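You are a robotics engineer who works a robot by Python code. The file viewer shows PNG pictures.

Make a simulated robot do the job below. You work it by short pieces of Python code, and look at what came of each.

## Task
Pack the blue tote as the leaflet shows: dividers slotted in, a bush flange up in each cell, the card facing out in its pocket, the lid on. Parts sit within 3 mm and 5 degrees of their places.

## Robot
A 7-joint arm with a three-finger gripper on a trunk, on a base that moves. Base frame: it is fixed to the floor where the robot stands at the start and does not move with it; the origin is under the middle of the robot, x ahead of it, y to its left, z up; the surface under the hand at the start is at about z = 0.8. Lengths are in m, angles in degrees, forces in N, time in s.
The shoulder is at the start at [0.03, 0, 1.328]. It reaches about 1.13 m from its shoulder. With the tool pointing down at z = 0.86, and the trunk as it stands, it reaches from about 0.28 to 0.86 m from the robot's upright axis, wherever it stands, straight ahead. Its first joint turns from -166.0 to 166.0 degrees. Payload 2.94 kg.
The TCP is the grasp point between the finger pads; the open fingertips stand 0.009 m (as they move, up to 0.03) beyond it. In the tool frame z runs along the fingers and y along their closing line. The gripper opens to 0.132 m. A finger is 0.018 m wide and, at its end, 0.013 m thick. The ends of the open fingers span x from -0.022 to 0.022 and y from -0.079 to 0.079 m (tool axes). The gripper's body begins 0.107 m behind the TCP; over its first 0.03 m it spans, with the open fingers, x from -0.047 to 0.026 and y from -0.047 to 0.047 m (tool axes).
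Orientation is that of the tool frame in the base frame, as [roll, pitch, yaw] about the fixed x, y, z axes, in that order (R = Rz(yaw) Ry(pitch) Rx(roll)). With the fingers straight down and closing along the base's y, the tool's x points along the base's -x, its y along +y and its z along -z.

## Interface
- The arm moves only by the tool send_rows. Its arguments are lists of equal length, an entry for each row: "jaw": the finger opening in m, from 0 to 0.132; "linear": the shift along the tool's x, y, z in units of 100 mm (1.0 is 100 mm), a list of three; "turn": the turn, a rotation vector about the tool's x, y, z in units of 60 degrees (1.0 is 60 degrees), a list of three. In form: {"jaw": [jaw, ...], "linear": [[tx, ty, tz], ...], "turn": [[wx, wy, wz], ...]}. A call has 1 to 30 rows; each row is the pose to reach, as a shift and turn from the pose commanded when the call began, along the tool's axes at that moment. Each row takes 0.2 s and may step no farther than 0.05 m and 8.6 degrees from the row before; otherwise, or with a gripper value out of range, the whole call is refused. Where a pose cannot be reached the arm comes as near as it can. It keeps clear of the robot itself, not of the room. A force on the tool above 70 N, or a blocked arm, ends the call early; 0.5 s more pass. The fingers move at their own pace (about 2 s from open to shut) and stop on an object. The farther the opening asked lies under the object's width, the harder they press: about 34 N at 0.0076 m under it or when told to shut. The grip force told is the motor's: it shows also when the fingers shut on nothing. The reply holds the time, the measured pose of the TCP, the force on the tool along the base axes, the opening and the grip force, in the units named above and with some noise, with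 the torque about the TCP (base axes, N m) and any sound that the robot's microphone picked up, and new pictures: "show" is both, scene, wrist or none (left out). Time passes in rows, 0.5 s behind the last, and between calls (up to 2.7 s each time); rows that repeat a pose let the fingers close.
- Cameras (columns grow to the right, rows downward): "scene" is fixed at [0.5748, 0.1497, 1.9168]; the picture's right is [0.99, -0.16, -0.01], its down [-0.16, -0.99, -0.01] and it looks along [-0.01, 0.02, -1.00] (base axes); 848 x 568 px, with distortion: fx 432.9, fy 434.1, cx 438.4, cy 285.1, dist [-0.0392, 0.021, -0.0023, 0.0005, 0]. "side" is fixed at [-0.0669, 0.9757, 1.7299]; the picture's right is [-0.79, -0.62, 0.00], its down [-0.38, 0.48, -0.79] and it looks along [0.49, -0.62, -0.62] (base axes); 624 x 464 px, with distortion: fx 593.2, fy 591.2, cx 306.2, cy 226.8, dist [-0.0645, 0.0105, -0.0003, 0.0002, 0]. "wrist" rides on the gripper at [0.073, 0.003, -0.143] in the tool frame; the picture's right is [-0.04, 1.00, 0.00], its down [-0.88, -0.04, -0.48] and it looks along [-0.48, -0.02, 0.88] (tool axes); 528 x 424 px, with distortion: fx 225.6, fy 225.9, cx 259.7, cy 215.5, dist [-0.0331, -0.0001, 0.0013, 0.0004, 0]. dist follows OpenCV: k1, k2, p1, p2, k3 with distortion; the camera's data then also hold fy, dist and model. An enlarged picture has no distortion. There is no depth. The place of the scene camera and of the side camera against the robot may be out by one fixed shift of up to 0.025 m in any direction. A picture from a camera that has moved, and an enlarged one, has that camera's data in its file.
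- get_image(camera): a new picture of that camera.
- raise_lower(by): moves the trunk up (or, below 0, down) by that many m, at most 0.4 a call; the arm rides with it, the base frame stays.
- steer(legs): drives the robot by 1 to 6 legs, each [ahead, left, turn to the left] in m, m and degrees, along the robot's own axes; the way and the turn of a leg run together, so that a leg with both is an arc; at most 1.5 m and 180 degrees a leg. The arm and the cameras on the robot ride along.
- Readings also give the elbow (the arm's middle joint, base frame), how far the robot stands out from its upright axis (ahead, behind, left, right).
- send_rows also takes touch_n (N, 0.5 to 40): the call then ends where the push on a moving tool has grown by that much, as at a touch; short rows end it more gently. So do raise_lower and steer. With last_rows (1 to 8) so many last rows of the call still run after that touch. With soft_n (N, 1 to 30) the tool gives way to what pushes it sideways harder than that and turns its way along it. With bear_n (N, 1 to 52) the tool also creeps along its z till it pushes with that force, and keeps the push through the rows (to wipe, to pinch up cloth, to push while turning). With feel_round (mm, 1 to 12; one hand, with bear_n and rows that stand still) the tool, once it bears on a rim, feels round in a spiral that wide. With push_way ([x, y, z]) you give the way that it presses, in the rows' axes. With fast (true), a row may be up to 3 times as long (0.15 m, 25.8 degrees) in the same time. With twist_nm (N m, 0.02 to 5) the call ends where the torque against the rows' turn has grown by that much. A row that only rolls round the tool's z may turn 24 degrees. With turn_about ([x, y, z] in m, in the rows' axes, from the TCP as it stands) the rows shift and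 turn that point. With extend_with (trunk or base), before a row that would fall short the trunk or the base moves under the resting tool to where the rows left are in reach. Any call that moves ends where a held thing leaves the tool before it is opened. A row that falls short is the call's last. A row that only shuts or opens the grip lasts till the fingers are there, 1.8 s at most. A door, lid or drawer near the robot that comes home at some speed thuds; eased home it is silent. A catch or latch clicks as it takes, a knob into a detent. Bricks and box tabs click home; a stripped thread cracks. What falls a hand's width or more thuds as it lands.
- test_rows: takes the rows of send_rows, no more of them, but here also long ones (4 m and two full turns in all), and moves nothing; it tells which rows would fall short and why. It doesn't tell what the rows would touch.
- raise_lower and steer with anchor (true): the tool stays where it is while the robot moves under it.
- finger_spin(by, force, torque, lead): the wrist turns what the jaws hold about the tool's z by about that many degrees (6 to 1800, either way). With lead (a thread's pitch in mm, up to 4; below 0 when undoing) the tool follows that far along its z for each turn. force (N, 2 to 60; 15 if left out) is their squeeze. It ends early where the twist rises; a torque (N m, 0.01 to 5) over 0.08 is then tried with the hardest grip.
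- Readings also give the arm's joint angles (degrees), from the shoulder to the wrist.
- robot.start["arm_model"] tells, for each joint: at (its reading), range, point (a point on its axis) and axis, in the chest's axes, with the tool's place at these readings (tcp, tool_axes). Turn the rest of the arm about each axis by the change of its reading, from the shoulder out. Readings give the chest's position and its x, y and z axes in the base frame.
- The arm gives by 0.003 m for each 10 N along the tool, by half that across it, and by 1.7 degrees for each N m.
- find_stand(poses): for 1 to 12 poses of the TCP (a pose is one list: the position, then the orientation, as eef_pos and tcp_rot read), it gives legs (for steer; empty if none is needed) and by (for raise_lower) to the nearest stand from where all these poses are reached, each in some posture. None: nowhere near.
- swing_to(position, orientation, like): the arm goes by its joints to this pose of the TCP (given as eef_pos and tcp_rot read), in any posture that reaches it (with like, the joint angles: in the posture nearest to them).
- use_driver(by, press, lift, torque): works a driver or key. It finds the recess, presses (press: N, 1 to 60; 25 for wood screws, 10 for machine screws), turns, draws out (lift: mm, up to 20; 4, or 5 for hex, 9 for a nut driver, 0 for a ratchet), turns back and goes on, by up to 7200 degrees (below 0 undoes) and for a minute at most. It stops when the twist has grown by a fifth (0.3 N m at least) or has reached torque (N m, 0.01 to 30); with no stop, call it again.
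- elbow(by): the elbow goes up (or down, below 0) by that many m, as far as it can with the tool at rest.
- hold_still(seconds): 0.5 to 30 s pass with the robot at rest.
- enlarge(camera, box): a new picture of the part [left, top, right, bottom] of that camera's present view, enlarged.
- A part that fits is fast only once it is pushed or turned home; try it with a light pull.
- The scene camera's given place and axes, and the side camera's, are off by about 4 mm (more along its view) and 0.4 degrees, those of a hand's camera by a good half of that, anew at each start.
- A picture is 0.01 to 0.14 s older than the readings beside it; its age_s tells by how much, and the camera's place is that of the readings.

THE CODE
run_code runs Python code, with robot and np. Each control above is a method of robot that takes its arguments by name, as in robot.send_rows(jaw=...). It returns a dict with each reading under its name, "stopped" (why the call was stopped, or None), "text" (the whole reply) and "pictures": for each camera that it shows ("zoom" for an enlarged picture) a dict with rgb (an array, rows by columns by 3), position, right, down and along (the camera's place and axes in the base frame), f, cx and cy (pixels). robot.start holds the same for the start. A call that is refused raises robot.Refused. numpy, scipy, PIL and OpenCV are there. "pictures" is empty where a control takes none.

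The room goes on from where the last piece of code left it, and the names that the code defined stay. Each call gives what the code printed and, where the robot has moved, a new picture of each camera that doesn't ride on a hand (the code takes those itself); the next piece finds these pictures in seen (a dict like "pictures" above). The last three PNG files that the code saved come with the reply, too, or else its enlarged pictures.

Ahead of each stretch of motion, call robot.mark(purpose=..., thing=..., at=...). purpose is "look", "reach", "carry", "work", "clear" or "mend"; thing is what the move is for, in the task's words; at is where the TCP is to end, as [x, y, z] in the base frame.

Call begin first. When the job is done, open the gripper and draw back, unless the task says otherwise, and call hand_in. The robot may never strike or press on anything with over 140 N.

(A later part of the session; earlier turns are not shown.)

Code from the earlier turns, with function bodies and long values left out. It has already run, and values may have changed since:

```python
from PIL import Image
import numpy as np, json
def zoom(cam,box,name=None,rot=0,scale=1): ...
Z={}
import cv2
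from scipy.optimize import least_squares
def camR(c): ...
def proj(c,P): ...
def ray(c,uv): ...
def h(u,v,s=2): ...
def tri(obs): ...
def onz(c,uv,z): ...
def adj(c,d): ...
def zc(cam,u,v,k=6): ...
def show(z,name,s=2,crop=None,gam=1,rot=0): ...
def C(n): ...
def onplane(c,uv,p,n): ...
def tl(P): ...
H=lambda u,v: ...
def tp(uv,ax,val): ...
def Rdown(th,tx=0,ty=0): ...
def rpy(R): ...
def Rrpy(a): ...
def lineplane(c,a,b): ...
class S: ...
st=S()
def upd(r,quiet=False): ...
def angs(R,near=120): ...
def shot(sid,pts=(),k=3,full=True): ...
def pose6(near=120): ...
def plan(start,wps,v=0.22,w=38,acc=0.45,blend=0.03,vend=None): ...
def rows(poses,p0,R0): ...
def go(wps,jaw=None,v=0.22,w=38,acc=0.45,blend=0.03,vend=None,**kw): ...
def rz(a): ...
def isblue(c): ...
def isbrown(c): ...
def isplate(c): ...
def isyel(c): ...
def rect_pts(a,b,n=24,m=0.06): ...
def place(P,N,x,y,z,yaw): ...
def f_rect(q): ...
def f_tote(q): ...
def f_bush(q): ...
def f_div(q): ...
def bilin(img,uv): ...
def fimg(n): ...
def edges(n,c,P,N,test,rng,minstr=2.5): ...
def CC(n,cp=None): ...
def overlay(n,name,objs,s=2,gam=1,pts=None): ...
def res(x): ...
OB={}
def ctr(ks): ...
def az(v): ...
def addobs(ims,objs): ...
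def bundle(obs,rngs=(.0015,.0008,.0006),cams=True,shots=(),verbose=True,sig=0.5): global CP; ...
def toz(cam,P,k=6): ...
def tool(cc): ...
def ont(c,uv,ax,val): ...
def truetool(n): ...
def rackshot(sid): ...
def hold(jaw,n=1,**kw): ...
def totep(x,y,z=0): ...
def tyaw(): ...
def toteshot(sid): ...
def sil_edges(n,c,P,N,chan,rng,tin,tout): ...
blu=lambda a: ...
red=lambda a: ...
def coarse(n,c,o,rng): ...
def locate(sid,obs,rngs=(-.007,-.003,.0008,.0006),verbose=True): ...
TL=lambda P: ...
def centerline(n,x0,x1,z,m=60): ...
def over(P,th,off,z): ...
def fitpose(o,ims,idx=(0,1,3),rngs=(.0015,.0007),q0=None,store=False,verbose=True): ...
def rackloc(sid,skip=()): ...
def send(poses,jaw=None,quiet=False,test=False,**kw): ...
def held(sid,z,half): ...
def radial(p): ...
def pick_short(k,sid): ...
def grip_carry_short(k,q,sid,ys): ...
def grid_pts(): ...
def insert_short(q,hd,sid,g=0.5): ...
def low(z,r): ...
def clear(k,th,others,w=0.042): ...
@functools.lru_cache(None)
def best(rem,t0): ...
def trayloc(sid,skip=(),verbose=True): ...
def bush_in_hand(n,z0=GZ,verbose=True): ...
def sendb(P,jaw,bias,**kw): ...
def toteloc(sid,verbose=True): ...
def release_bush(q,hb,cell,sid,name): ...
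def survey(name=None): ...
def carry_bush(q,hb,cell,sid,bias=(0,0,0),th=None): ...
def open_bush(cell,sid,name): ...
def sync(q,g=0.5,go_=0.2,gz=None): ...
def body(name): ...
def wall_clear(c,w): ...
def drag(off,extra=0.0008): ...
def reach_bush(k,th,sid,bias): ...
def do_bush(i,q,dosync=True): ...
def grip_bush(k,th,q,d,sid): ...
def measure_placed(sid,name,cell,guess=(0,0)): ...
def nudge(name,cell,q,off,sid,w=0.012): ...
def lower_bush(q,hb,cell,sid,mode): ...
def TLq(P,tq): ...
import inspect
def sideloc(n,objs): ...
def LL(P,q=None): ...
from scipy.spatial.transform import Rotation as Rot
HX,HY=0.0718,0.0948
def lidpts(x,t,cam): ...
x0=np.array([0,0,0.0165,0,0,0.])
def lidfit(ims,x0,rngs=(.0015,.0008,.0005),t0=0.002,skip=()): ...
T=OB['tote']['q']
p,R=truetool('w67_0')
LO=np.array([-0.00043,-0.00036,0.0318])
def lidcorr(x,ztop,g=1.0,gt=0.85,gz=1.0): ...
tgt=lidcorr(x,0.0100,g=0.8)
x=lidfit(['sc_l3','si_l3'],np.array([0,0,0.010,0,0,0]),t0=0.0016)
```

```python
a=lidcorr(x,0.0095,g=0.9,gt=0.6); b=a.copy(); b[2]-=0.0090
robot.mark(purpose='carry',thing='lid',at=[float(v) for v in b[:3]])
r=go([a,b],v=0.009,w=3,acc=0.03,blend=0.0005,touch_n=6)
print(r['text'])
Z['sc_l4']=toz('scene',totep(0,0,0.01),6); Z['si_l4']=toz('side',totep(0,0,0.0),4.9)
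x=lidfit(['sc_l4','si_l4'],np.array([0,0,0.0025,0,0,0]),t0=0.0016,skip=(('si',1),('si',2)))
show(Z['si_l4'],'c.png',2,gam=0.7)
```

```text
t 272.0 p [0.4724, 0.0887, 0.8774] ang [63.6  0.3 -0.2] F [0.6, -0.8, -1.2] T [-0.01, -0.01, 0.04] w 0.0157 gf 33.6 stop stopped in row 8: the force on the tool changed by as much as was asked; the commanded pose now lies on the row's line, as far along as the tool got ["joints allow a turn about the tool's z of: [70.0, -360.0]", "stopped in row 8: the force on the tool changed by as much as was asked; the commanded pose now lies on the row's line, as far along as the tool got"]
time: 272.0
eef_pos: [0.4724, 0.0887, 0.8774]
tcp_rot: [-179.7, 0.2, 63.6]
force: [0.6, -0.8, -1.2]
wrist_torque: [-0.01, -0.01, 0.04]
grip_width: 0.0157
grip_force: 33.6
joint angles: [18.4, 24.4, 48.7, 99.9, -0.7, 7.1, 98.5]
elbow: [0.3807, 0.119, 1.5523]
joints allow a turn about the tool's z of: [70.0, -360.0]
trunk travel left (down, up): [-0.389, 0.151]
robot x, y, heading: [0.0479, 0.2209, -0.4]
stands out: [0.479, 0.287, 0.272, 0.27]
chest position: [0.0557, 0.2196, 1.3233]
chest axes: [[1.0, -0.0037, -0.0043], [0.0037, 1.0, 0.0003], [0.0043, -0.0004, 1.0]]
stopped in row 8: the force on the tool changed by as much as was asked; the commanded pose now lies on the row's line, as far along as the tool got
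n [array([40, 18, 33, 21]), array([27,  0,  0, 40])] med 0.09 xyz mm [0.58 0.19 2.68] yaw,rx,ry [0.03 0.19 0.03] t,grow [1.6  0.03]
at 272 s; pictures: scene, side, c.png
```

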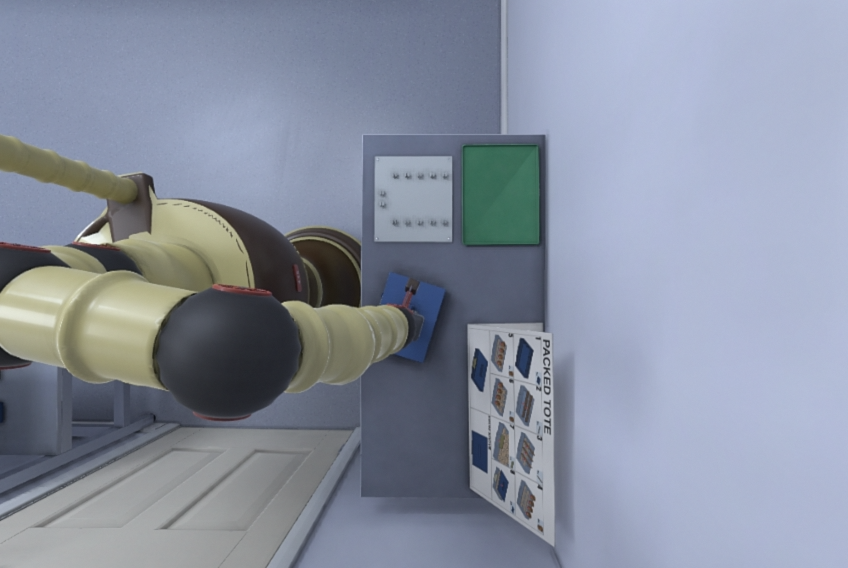

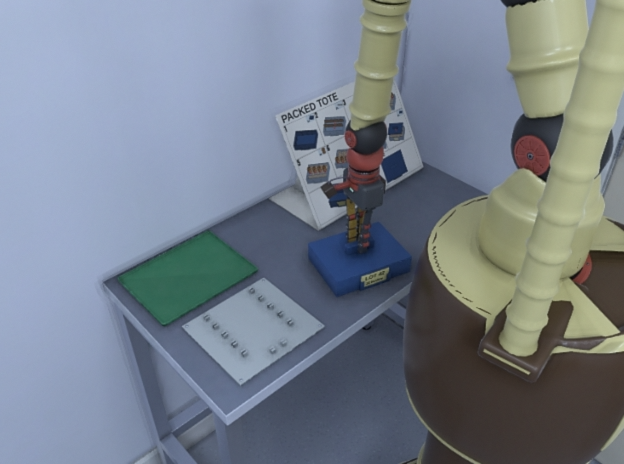

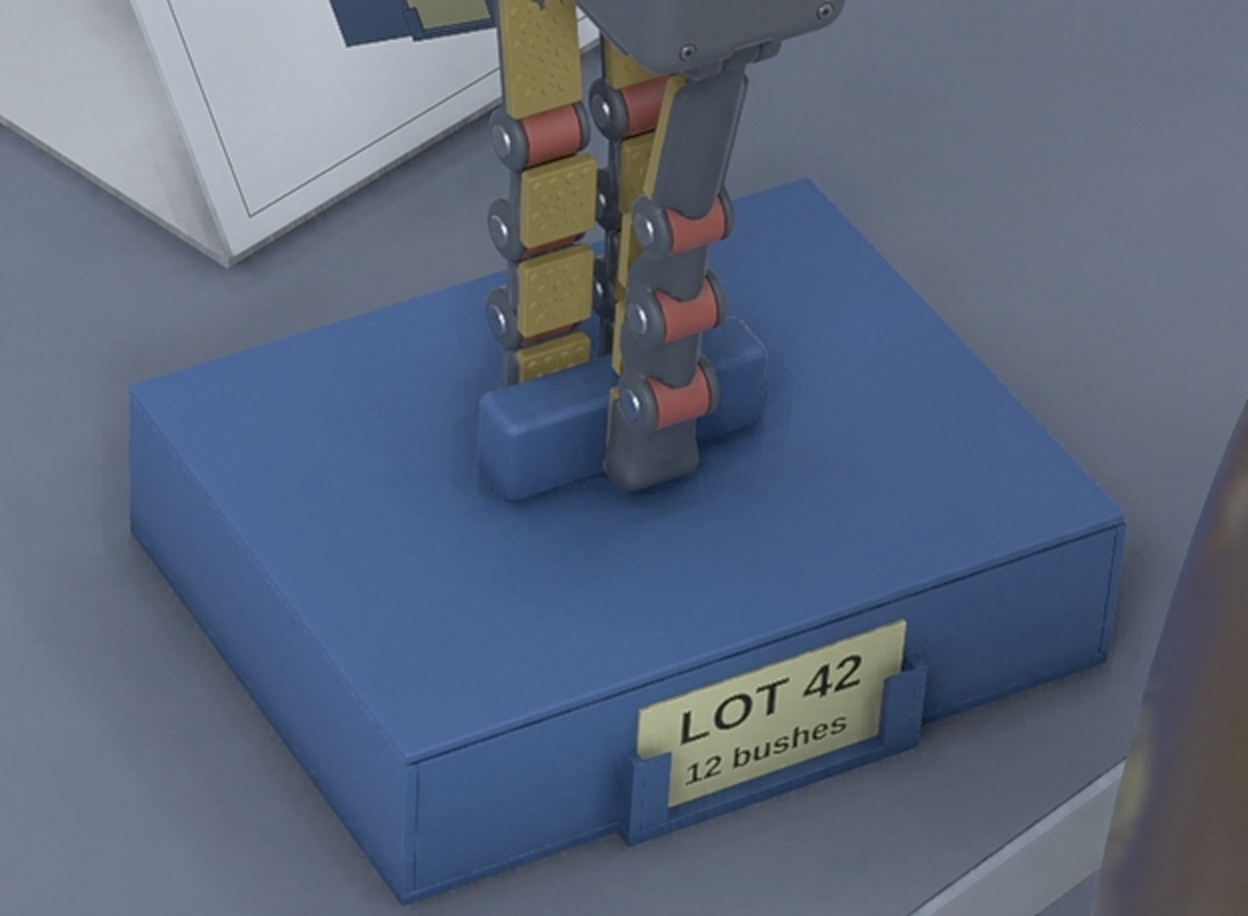

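```python
robot.mark(purpose='work',thing='lid',at=[float(st.c[0]),float(st.c[1]),float(st.c[2]-0.001)])
z0=st.r['eef_pos'][2]
r=send(np.array([st.c]*7),None,bear_n=20)
print(r['text'])
Z['sc_l5']=toz('scene',totep(0,0,0.01),6); Z['si_l5']=toz('side',totep(0,0,0.0),4.9)
x=lidfit(['sc_l5','si_l5'],np.array([0,0,0.002,0,0,0]),t0=0.0016,skip=(('si',1),('si',2)))
show(Z['si_l5'],'c.png',2,gam=0.7)
```

```text
t 273.5 p [0.4725, 0.0888, 0.8772] ang [63.6  0.3 -0.2] F [-2.7, 0.3, 18.5] T [-0.02, 0.04, 0.03] w 0.0157 gf 34.5 stop None ['mean force: [-3.32, 0.58, 17.29]', "joints allow a turn about the tool's z of: [70.0, -360.0]"]
time: 273.5
eef_pos: [0.4725, 0.0888, 0.8772]
tcp_rot: [-179.7, 0.2, 63.6]
force: [-2.7, 0.3, 18.5]
mean force: [-3.32, 0.58, 17.29]
wrist_torque: [-0.02, 0.04, 0.03]
grip_width: 0.0157
grip_force: 34.5
joint angles: [18.3, 24.7, 48.7, 99.5, -1.2, 7.3, 99.1]
elbow: [0.3844, 0.1177, 1.5525]
joints allow a turn about the tool's z of: [70.0, -360.0]
trunk travel left (down, up): [-0.389, 0.151]
robot x, y, heading: [0.0479, 0.2209, -0.4]
stands out: [0.479, 0.287, 0.273, 0.27]
chest position: [0.0538, 0.2208, 1.3246]
chest axes: [[1.0, -0.0037, -0.0022], [0.0037, 1.0, -0.0003], [0.0022, 0.0002, 1.0]]
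n [array([40, 18, 33, 21]), array([27,  0,  0, 40])] med 0.1 xyz mm [0.65 0.33 2.52] yaw,rx,ry [ 0.04  0.22 -0.02] t,grow [1.6  0.03]
at 274 s; pictures: scene, side, c.png
```

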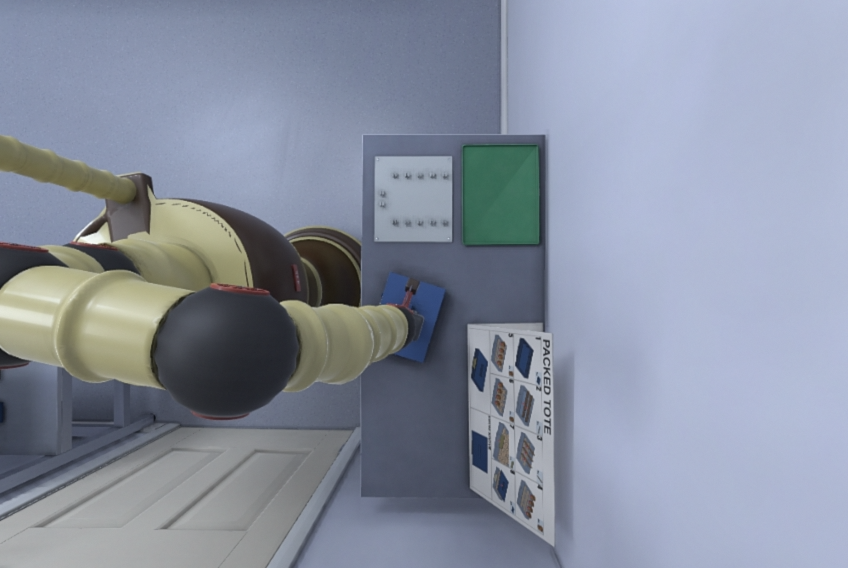

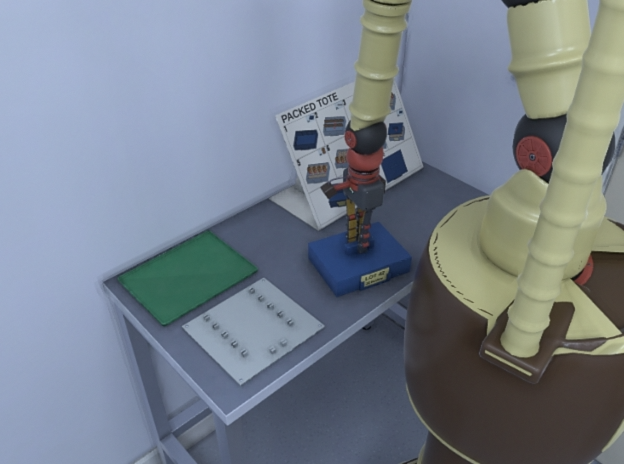

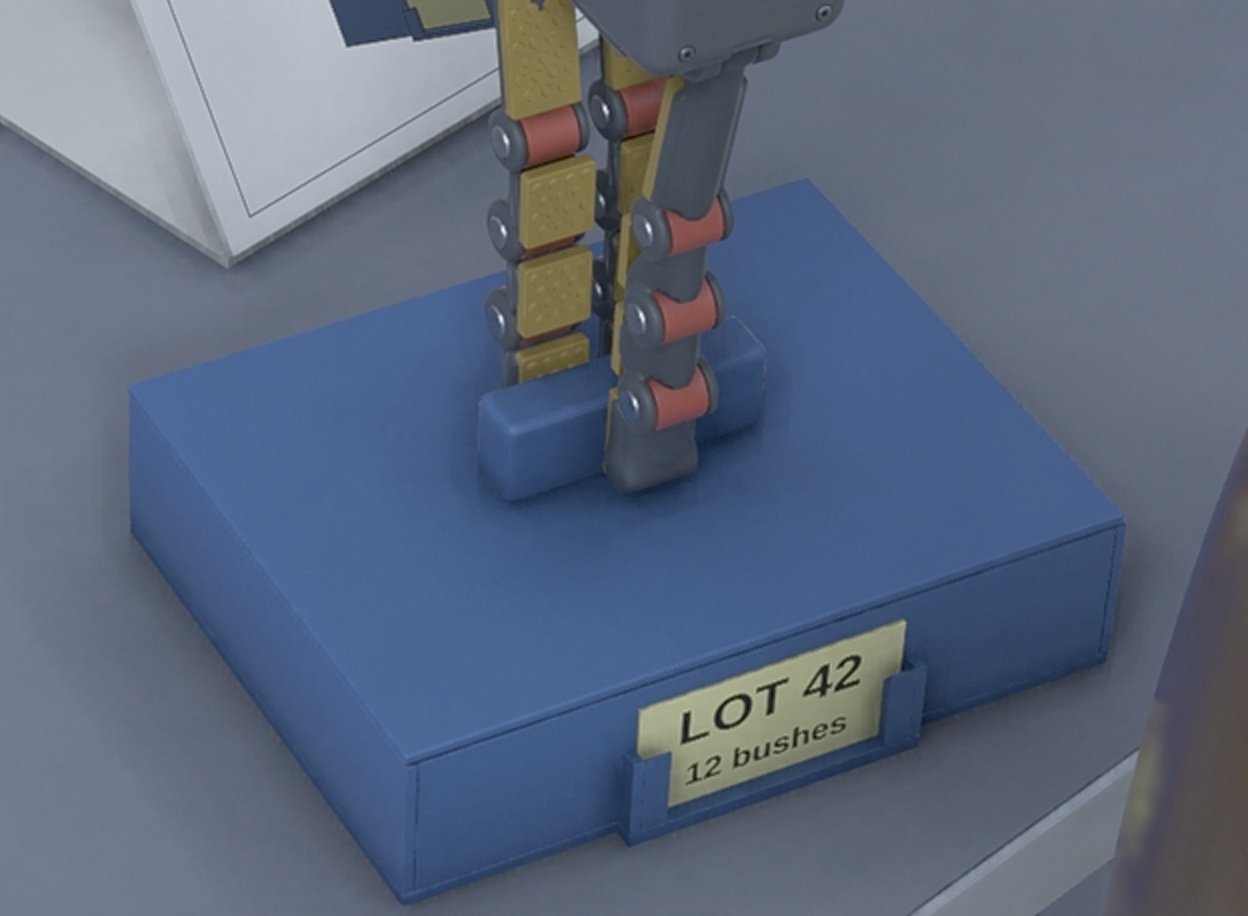

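```python
cs=CC('si_l5')
Rt=Rot.from_euler('z',OB['tote']['q'][3],degrees=True).as_matrix()
for uv in [(405,903),(1105,661)]: print(TL(onplane(cs,h(*uv),totep(-0.0718,0,0),Rt[:,0])))
print(TL(onplane(cs,h(130,527),totep(0,0.0946,0),Rt[:,1])))
ims=[]
for P in [totep(-0.0718,0.0946,0),totep(-0.0718,-0.0946,0),totep(0.0718,0.0946,0),totep(-0.0718,0,0)]:
    acc=[]
    for k in range(3):
        z=toz('side',P,6); acc.append(z['rgb'].astype(float))
    a=np.mean(acc,0); hh,ww=a.shape[:2]
    a=a[hh//2-70:hh//2+70,ww//2-95:ww//2+95]
    a=np.clip((a/ a.max())**0.7*255,0,255).astype(np.uint8)
    ims.append(cv2.resize(a,None,fx=4,fy=4,interpolation=cv2.INTER_CUBIC))
Image.fromarray(np.vstack([np.hstack(ims[:2]),np.hstack(ims[2:])])).save('a.png')
show(Z['si_l3'],'b.png',5,crop=(150,300,330,420),gam=0.6)
show(Z['si_l2'],'c.png',5,crop=(440,190,620,310),gam=0.6)
```

```text
[-71.8     94.0843 -41.7092]
[-71.8    -93.6311 -42.2831]
[ 71.5239  94.6    -41.5471]
at 274 s; pictures: a.png, b.png, c.png
```

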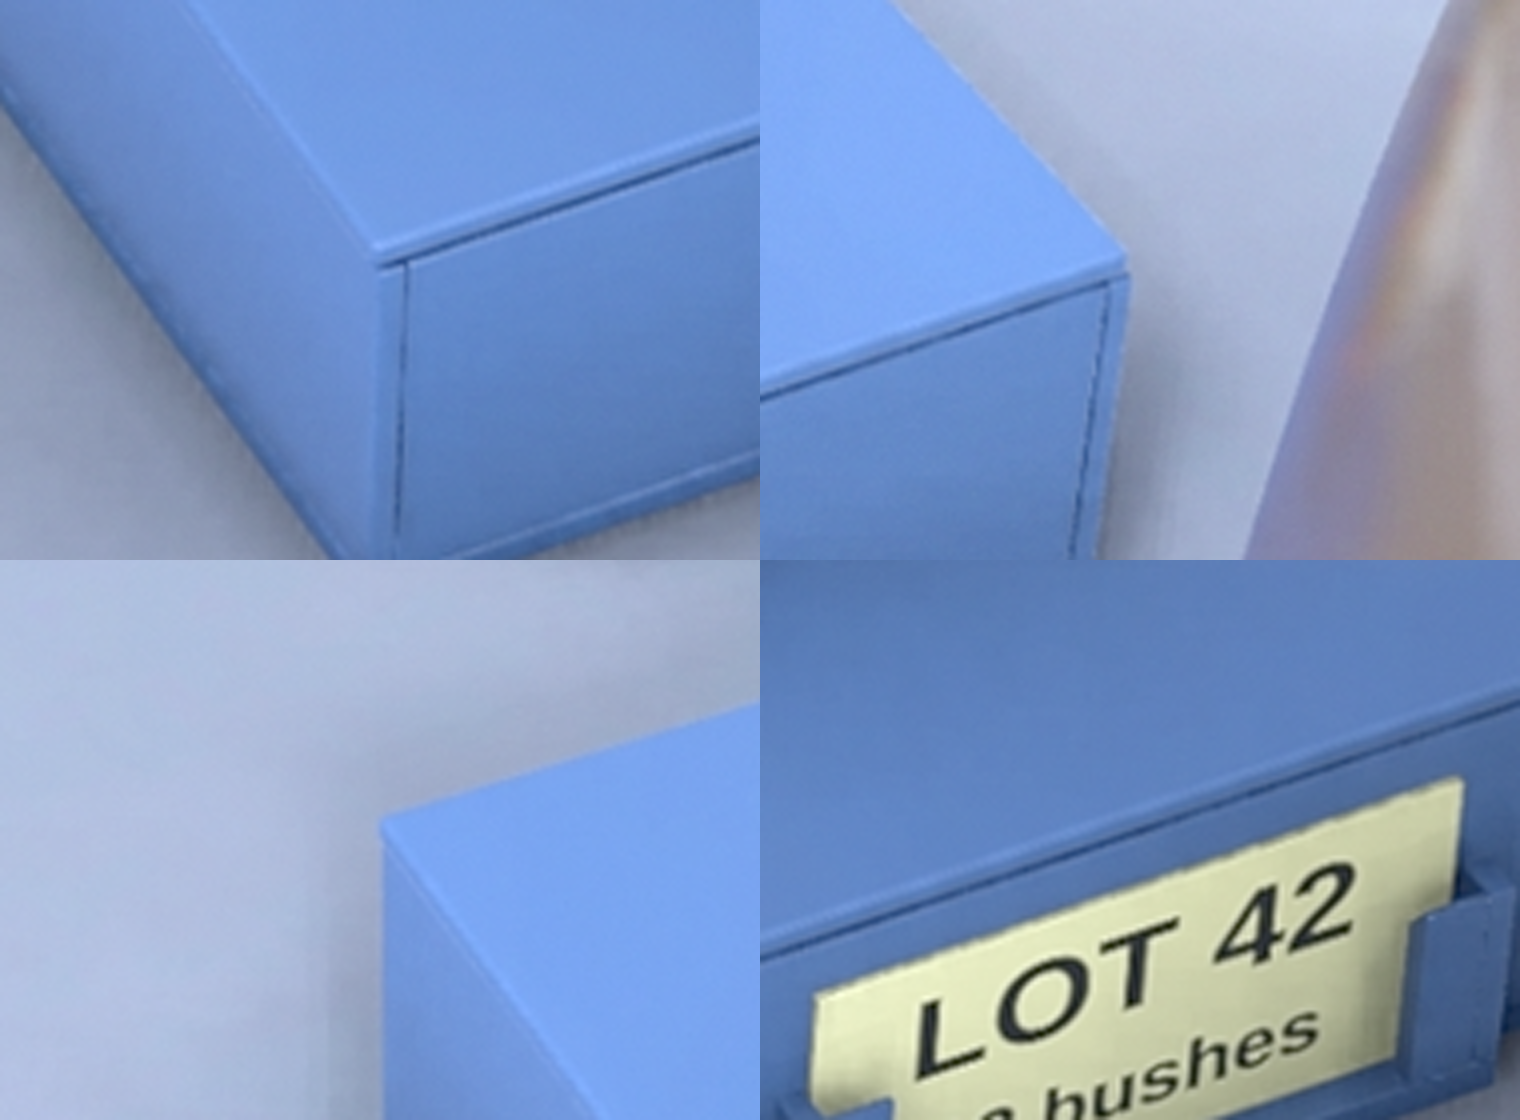

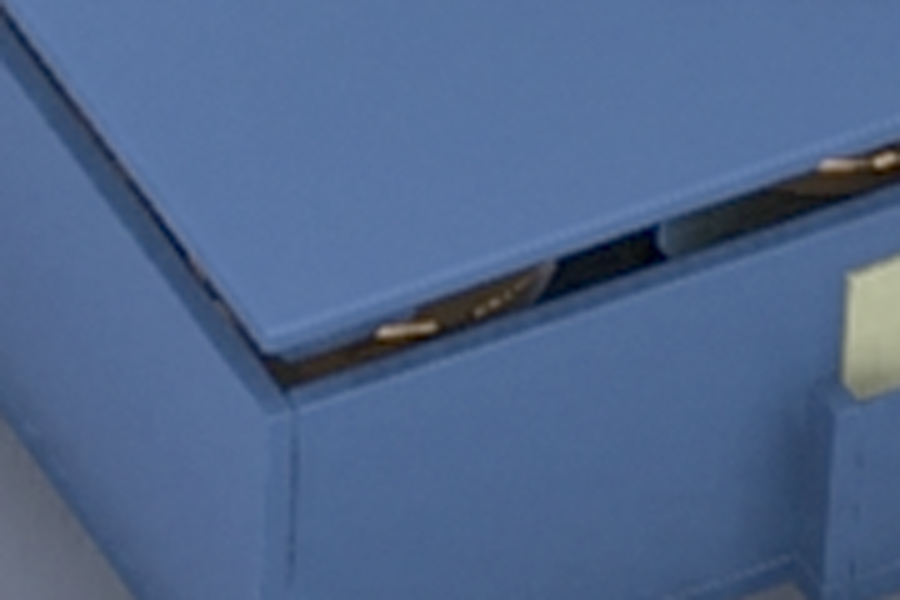

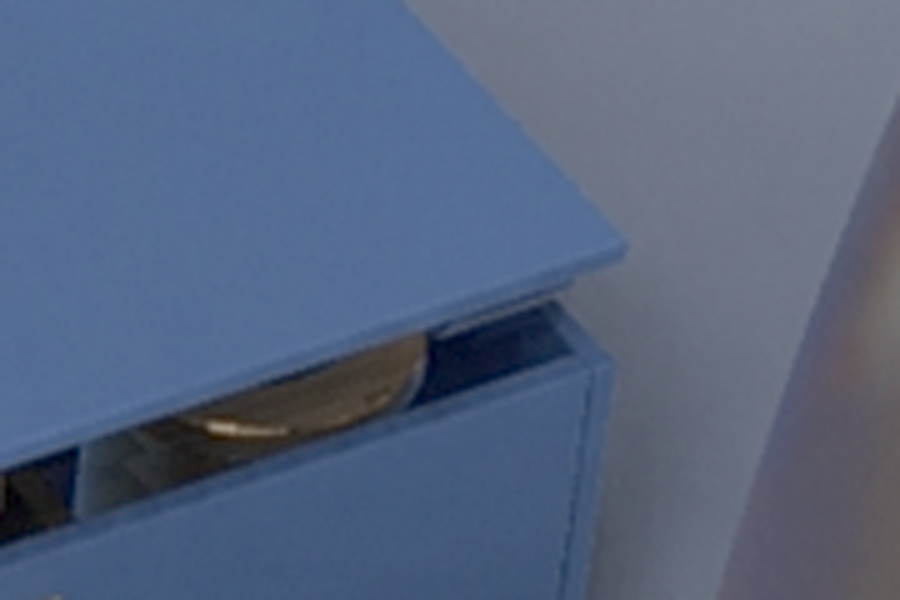

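```python
g=robot.get_image(camera='wrist'); print(g['text']); print([k for k in g])
```

```text
taken
['stopped', 'text', 'taken', 'pictures']
at 274 s; pictures: none, as the robot has not moved
```

```python
robot.mark(purpose='clear',thing='lid',at=[float(st.c[0]),float(st.c[1]),0.99])
c0=st.c.copy()
a=c0.copy(); a[2]+=0.0022; b=c0.copy(); b[2]+=0.0046
r=send(np.array([a,b]))
print(r['text'])
```

```text
t 274.1 p [0.4725, 0.0887, 0.8772] ang [63.6  0.3 -0.3] F [-1.8, 1.5, 4.7] T [-0.05, -0.04, -0.03] w 0.0157 gf 33.6 stop None ["joints allow a turn about the tool's z of: [70.0, -360.0]"]
time: 274.1
eef_pos: [0.4725, 0.0887, 0.8772]
tcp_rot: [-179.7, 0.3, 63.6]
force: [-1.8, 1.5, 4.7]
wrist_torque: [-0.05, -0.04, -0.03]
grip_width: 0.0157
grip_force: 33.6
joint angles: [18.4, 24.5, 48.7, 99.7, -1.1, 7.2, 98.9]
elbow: [0.385, 0.1174, 1.5518]
joints allow a turn about the tool's z of: [70.0, -360.0]
trunk travel left (down, up): [-0.389, 0.151]
robot x, y, heading: [0.0479, 0.2209, -0.4]
stands out: [0.479, 0.287, 0.273, 0.27]
chest position: [0.0551, 0.2205, 1.3236]
chest axes: [[1.0, -0.0036, -0.0036], [0.0036, 1.0, -0.0002], [0.0036, 0.0002, 1.0]]
at 274 s; pictures: scene, side
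```

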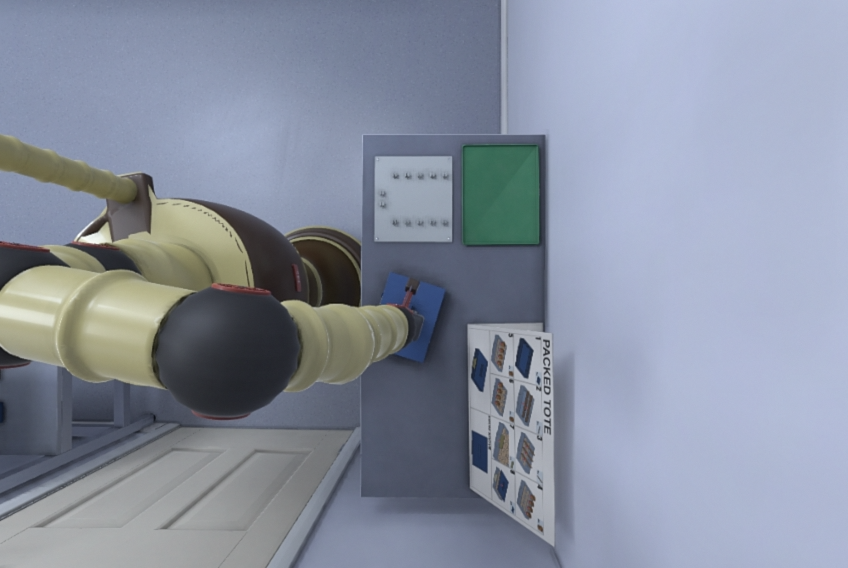

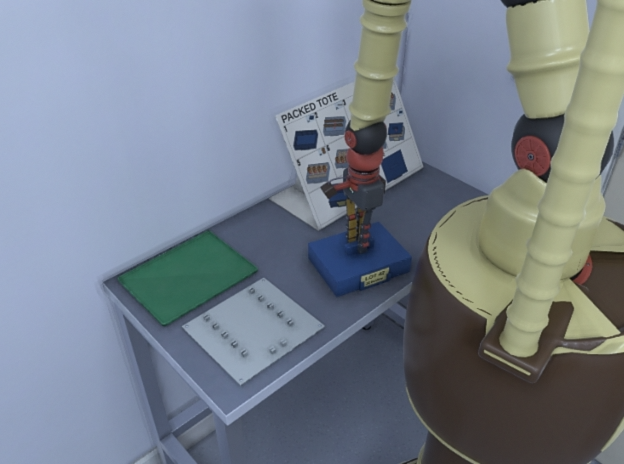

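```python
a=st.c.copy(); a[2]+=0.0012
top=a.copy(); top[2]+=0.125
pl=plan(a,[top],v=0.16,acc=0.25)
poses=np.vstack([a,a,pl]); J=[st.jaw,0.030]+list(np.linspace(0.032,0.075,len(pl)))
r=send(poses,J)
print(r['text'])
Z['sc_l6']=toz('scene',totep(0,0,0.0),6); Z['si_l6']=toz('side',totep(0,0,0.0),4.9)
x=lidfit(['sc_l6','si_l6'],np.array([0,0,0.002,0,0,0]),t0=0.0016,skip=(('si',1),('si',2)))
show(Z['si_l6'],'c.png',2,gam=0.7); show(Z['sc_l6'],'b.png',1.5,gam=0.7)
shot('w70',full=True); show(Z['w70_all'],'a.png',2,gam=0.8)
```

```text
t 277.7 p [0.4719, 0.0871, 1.0018] ang [63.6  0.5 -0.4] F [0.0, -0.5, -0.2] T [0.0, 0.0, -0.04] w 0.0748 gf 0.1 stop None ["joints allow a turn about the tool's z of: [70.0, -270.0]"]
time: 277.7
eef_pos: [0.4719, 0.0871, 1.0018]
tcp_rot: [-179.5, 0.4, 63.6]
force: [0.0, -0.5, -0.2]
wrist_torque: [0.0, 0.0, -0.04]
grip_width: 0.0748
grip_force: 0.1
joint angles: [18.5, 9.6, 42.4, 109.3, -1.0, 19.1, 98.6]
elbow: [0.3059, 0.1432, 1.6481]
joints allow a turn about the tool's z of: [70.0, -270.0]
trunk travel left (down, up): [-0.389, 0.151]
robot x, y, heading: [0.0479, 0.2209, -0.4]
stands out: [0.484, 0.287, 0.273, 0.27]
chest position: [0.0553, 0.22, 1.3237]
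chest axes: [[1.0, -0.0037, -0.0038], [0.0037, 1.0, 0.0001], [0.0038, -0.0001, 1.0]]
n [array([40, 19, 32, 15]), array([40,  0,  0, 40])] med 0.1 xyz mm [0.62 0.17 2.69] yaw,rx,ry [ 0.03  0.16 -0.04] t,grow [ 1.6  -0.01]
at 278 s; pictures: scene, side, c.png, b.png, a.png
```

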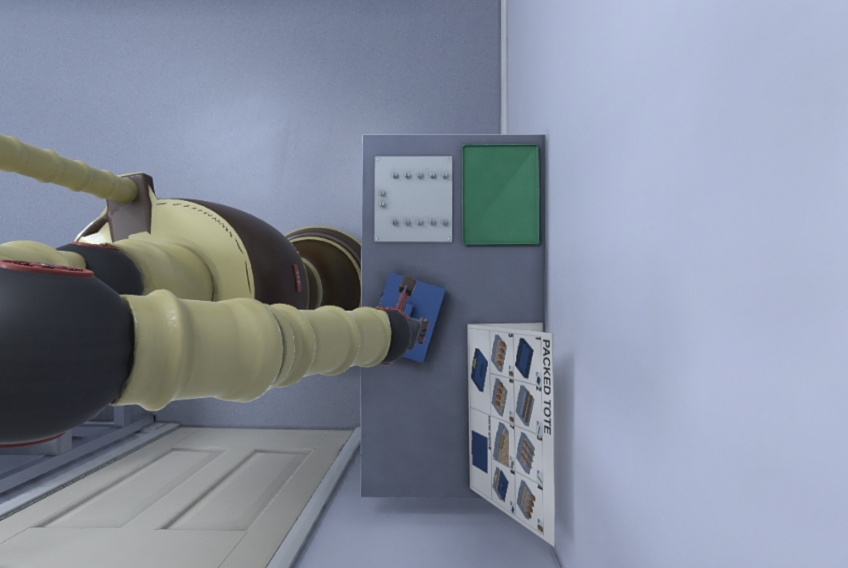

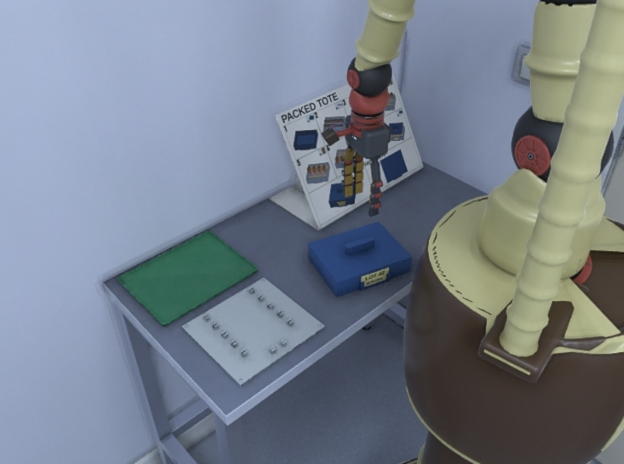

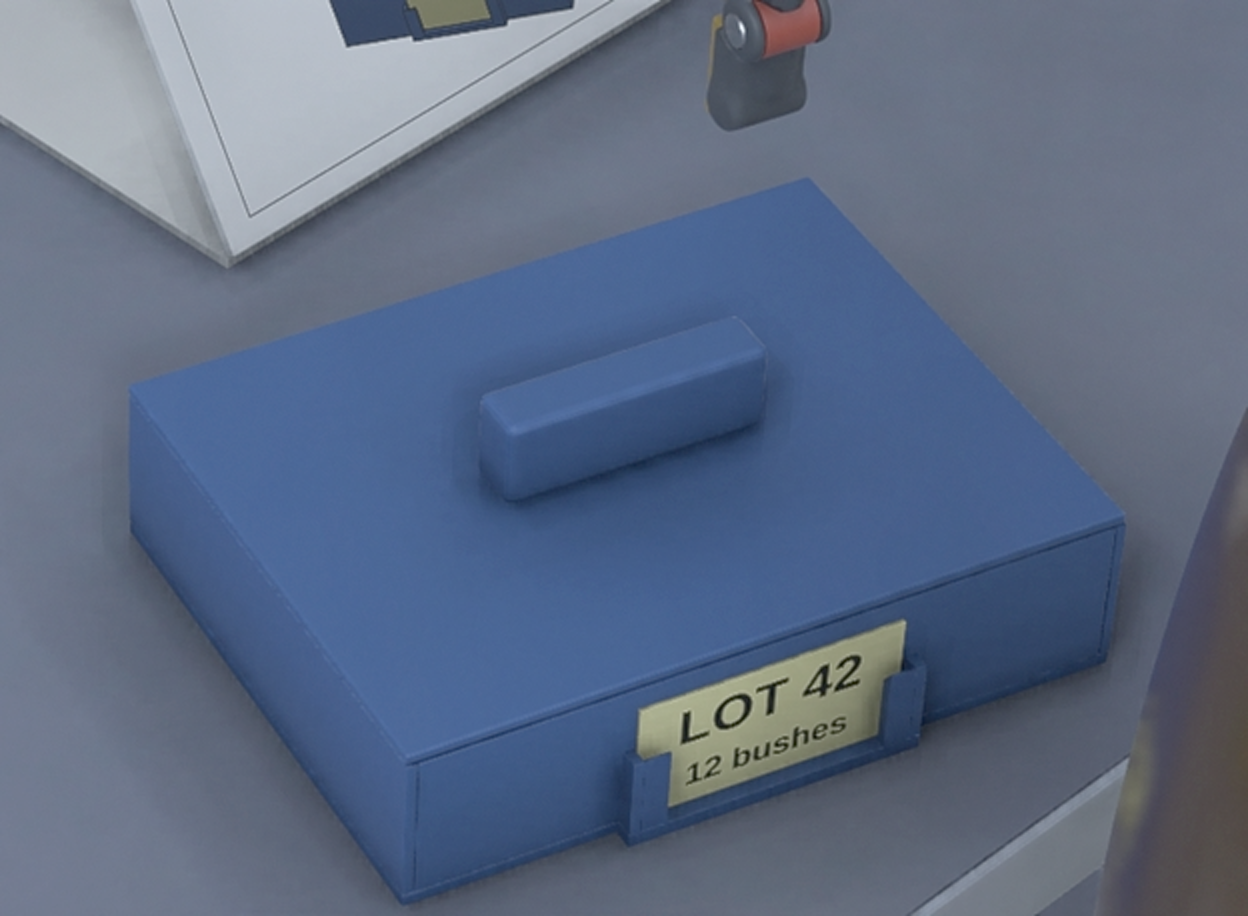

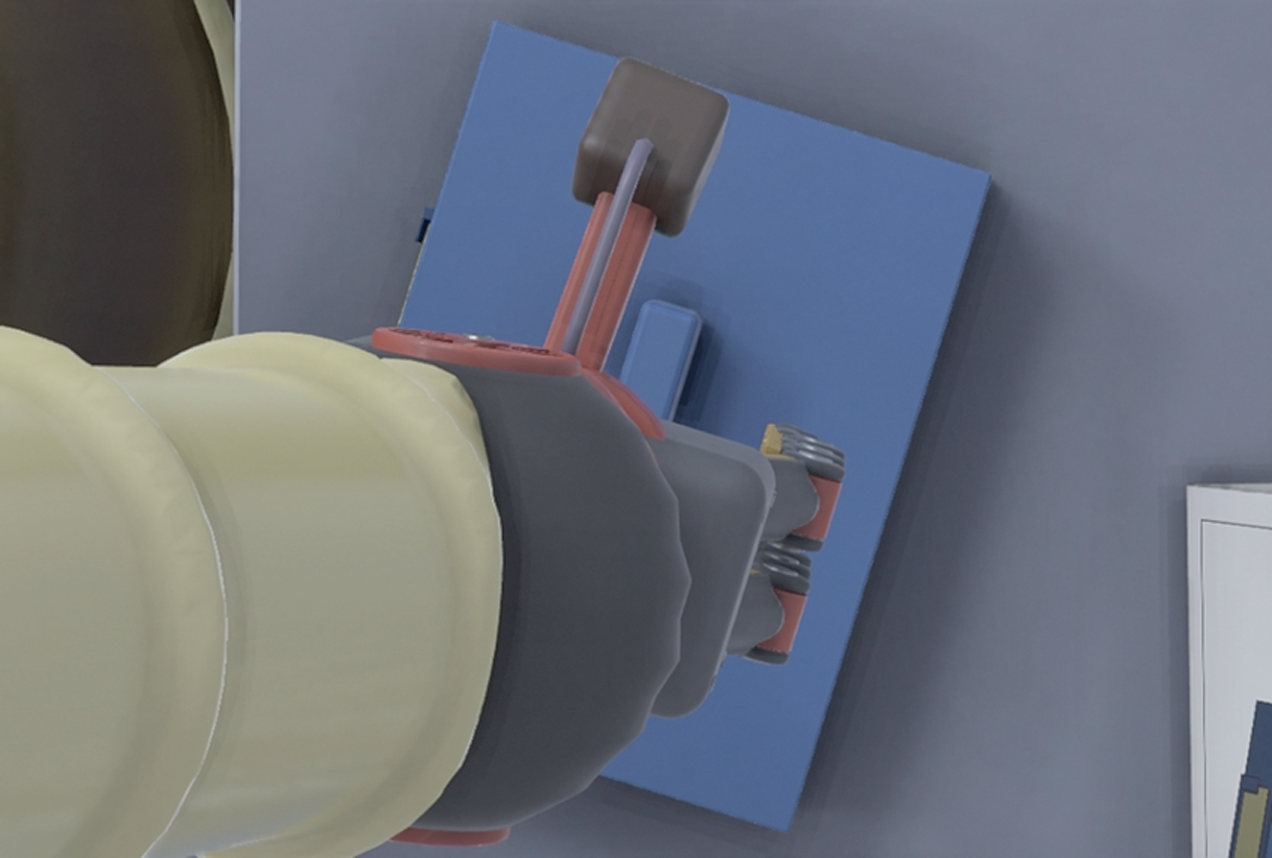

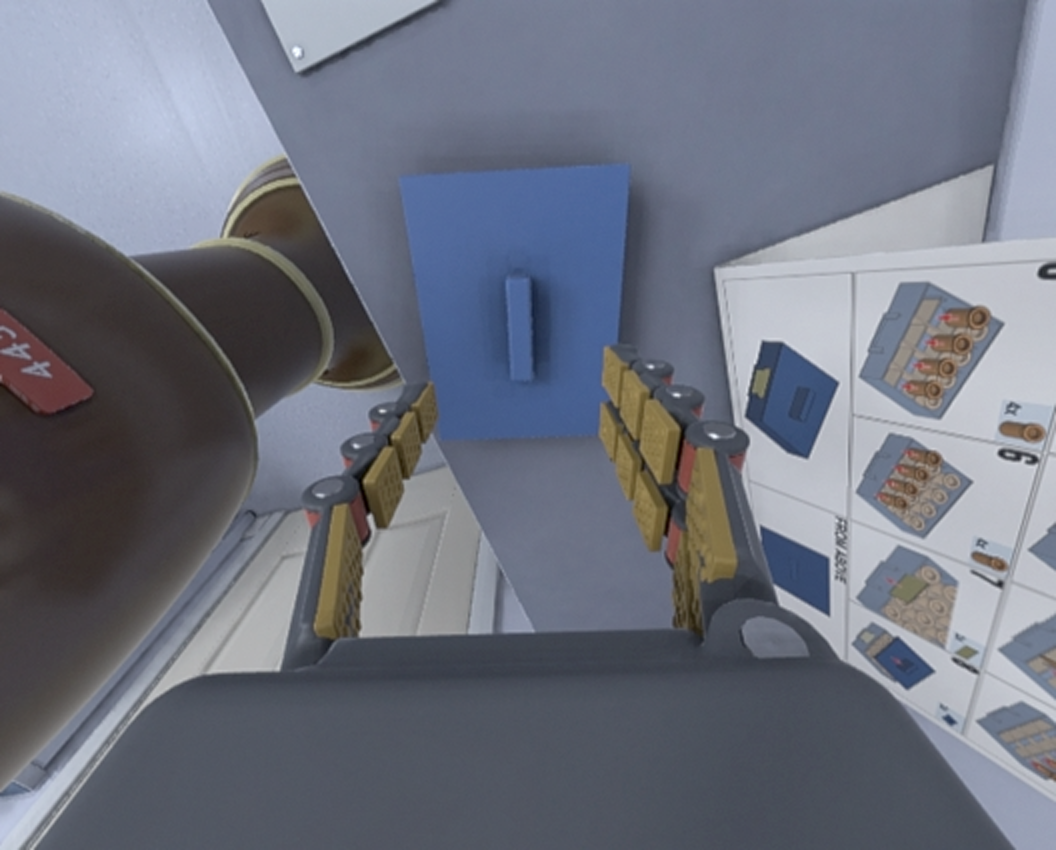

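Request:
hand_in()

```text
Handed in.
```

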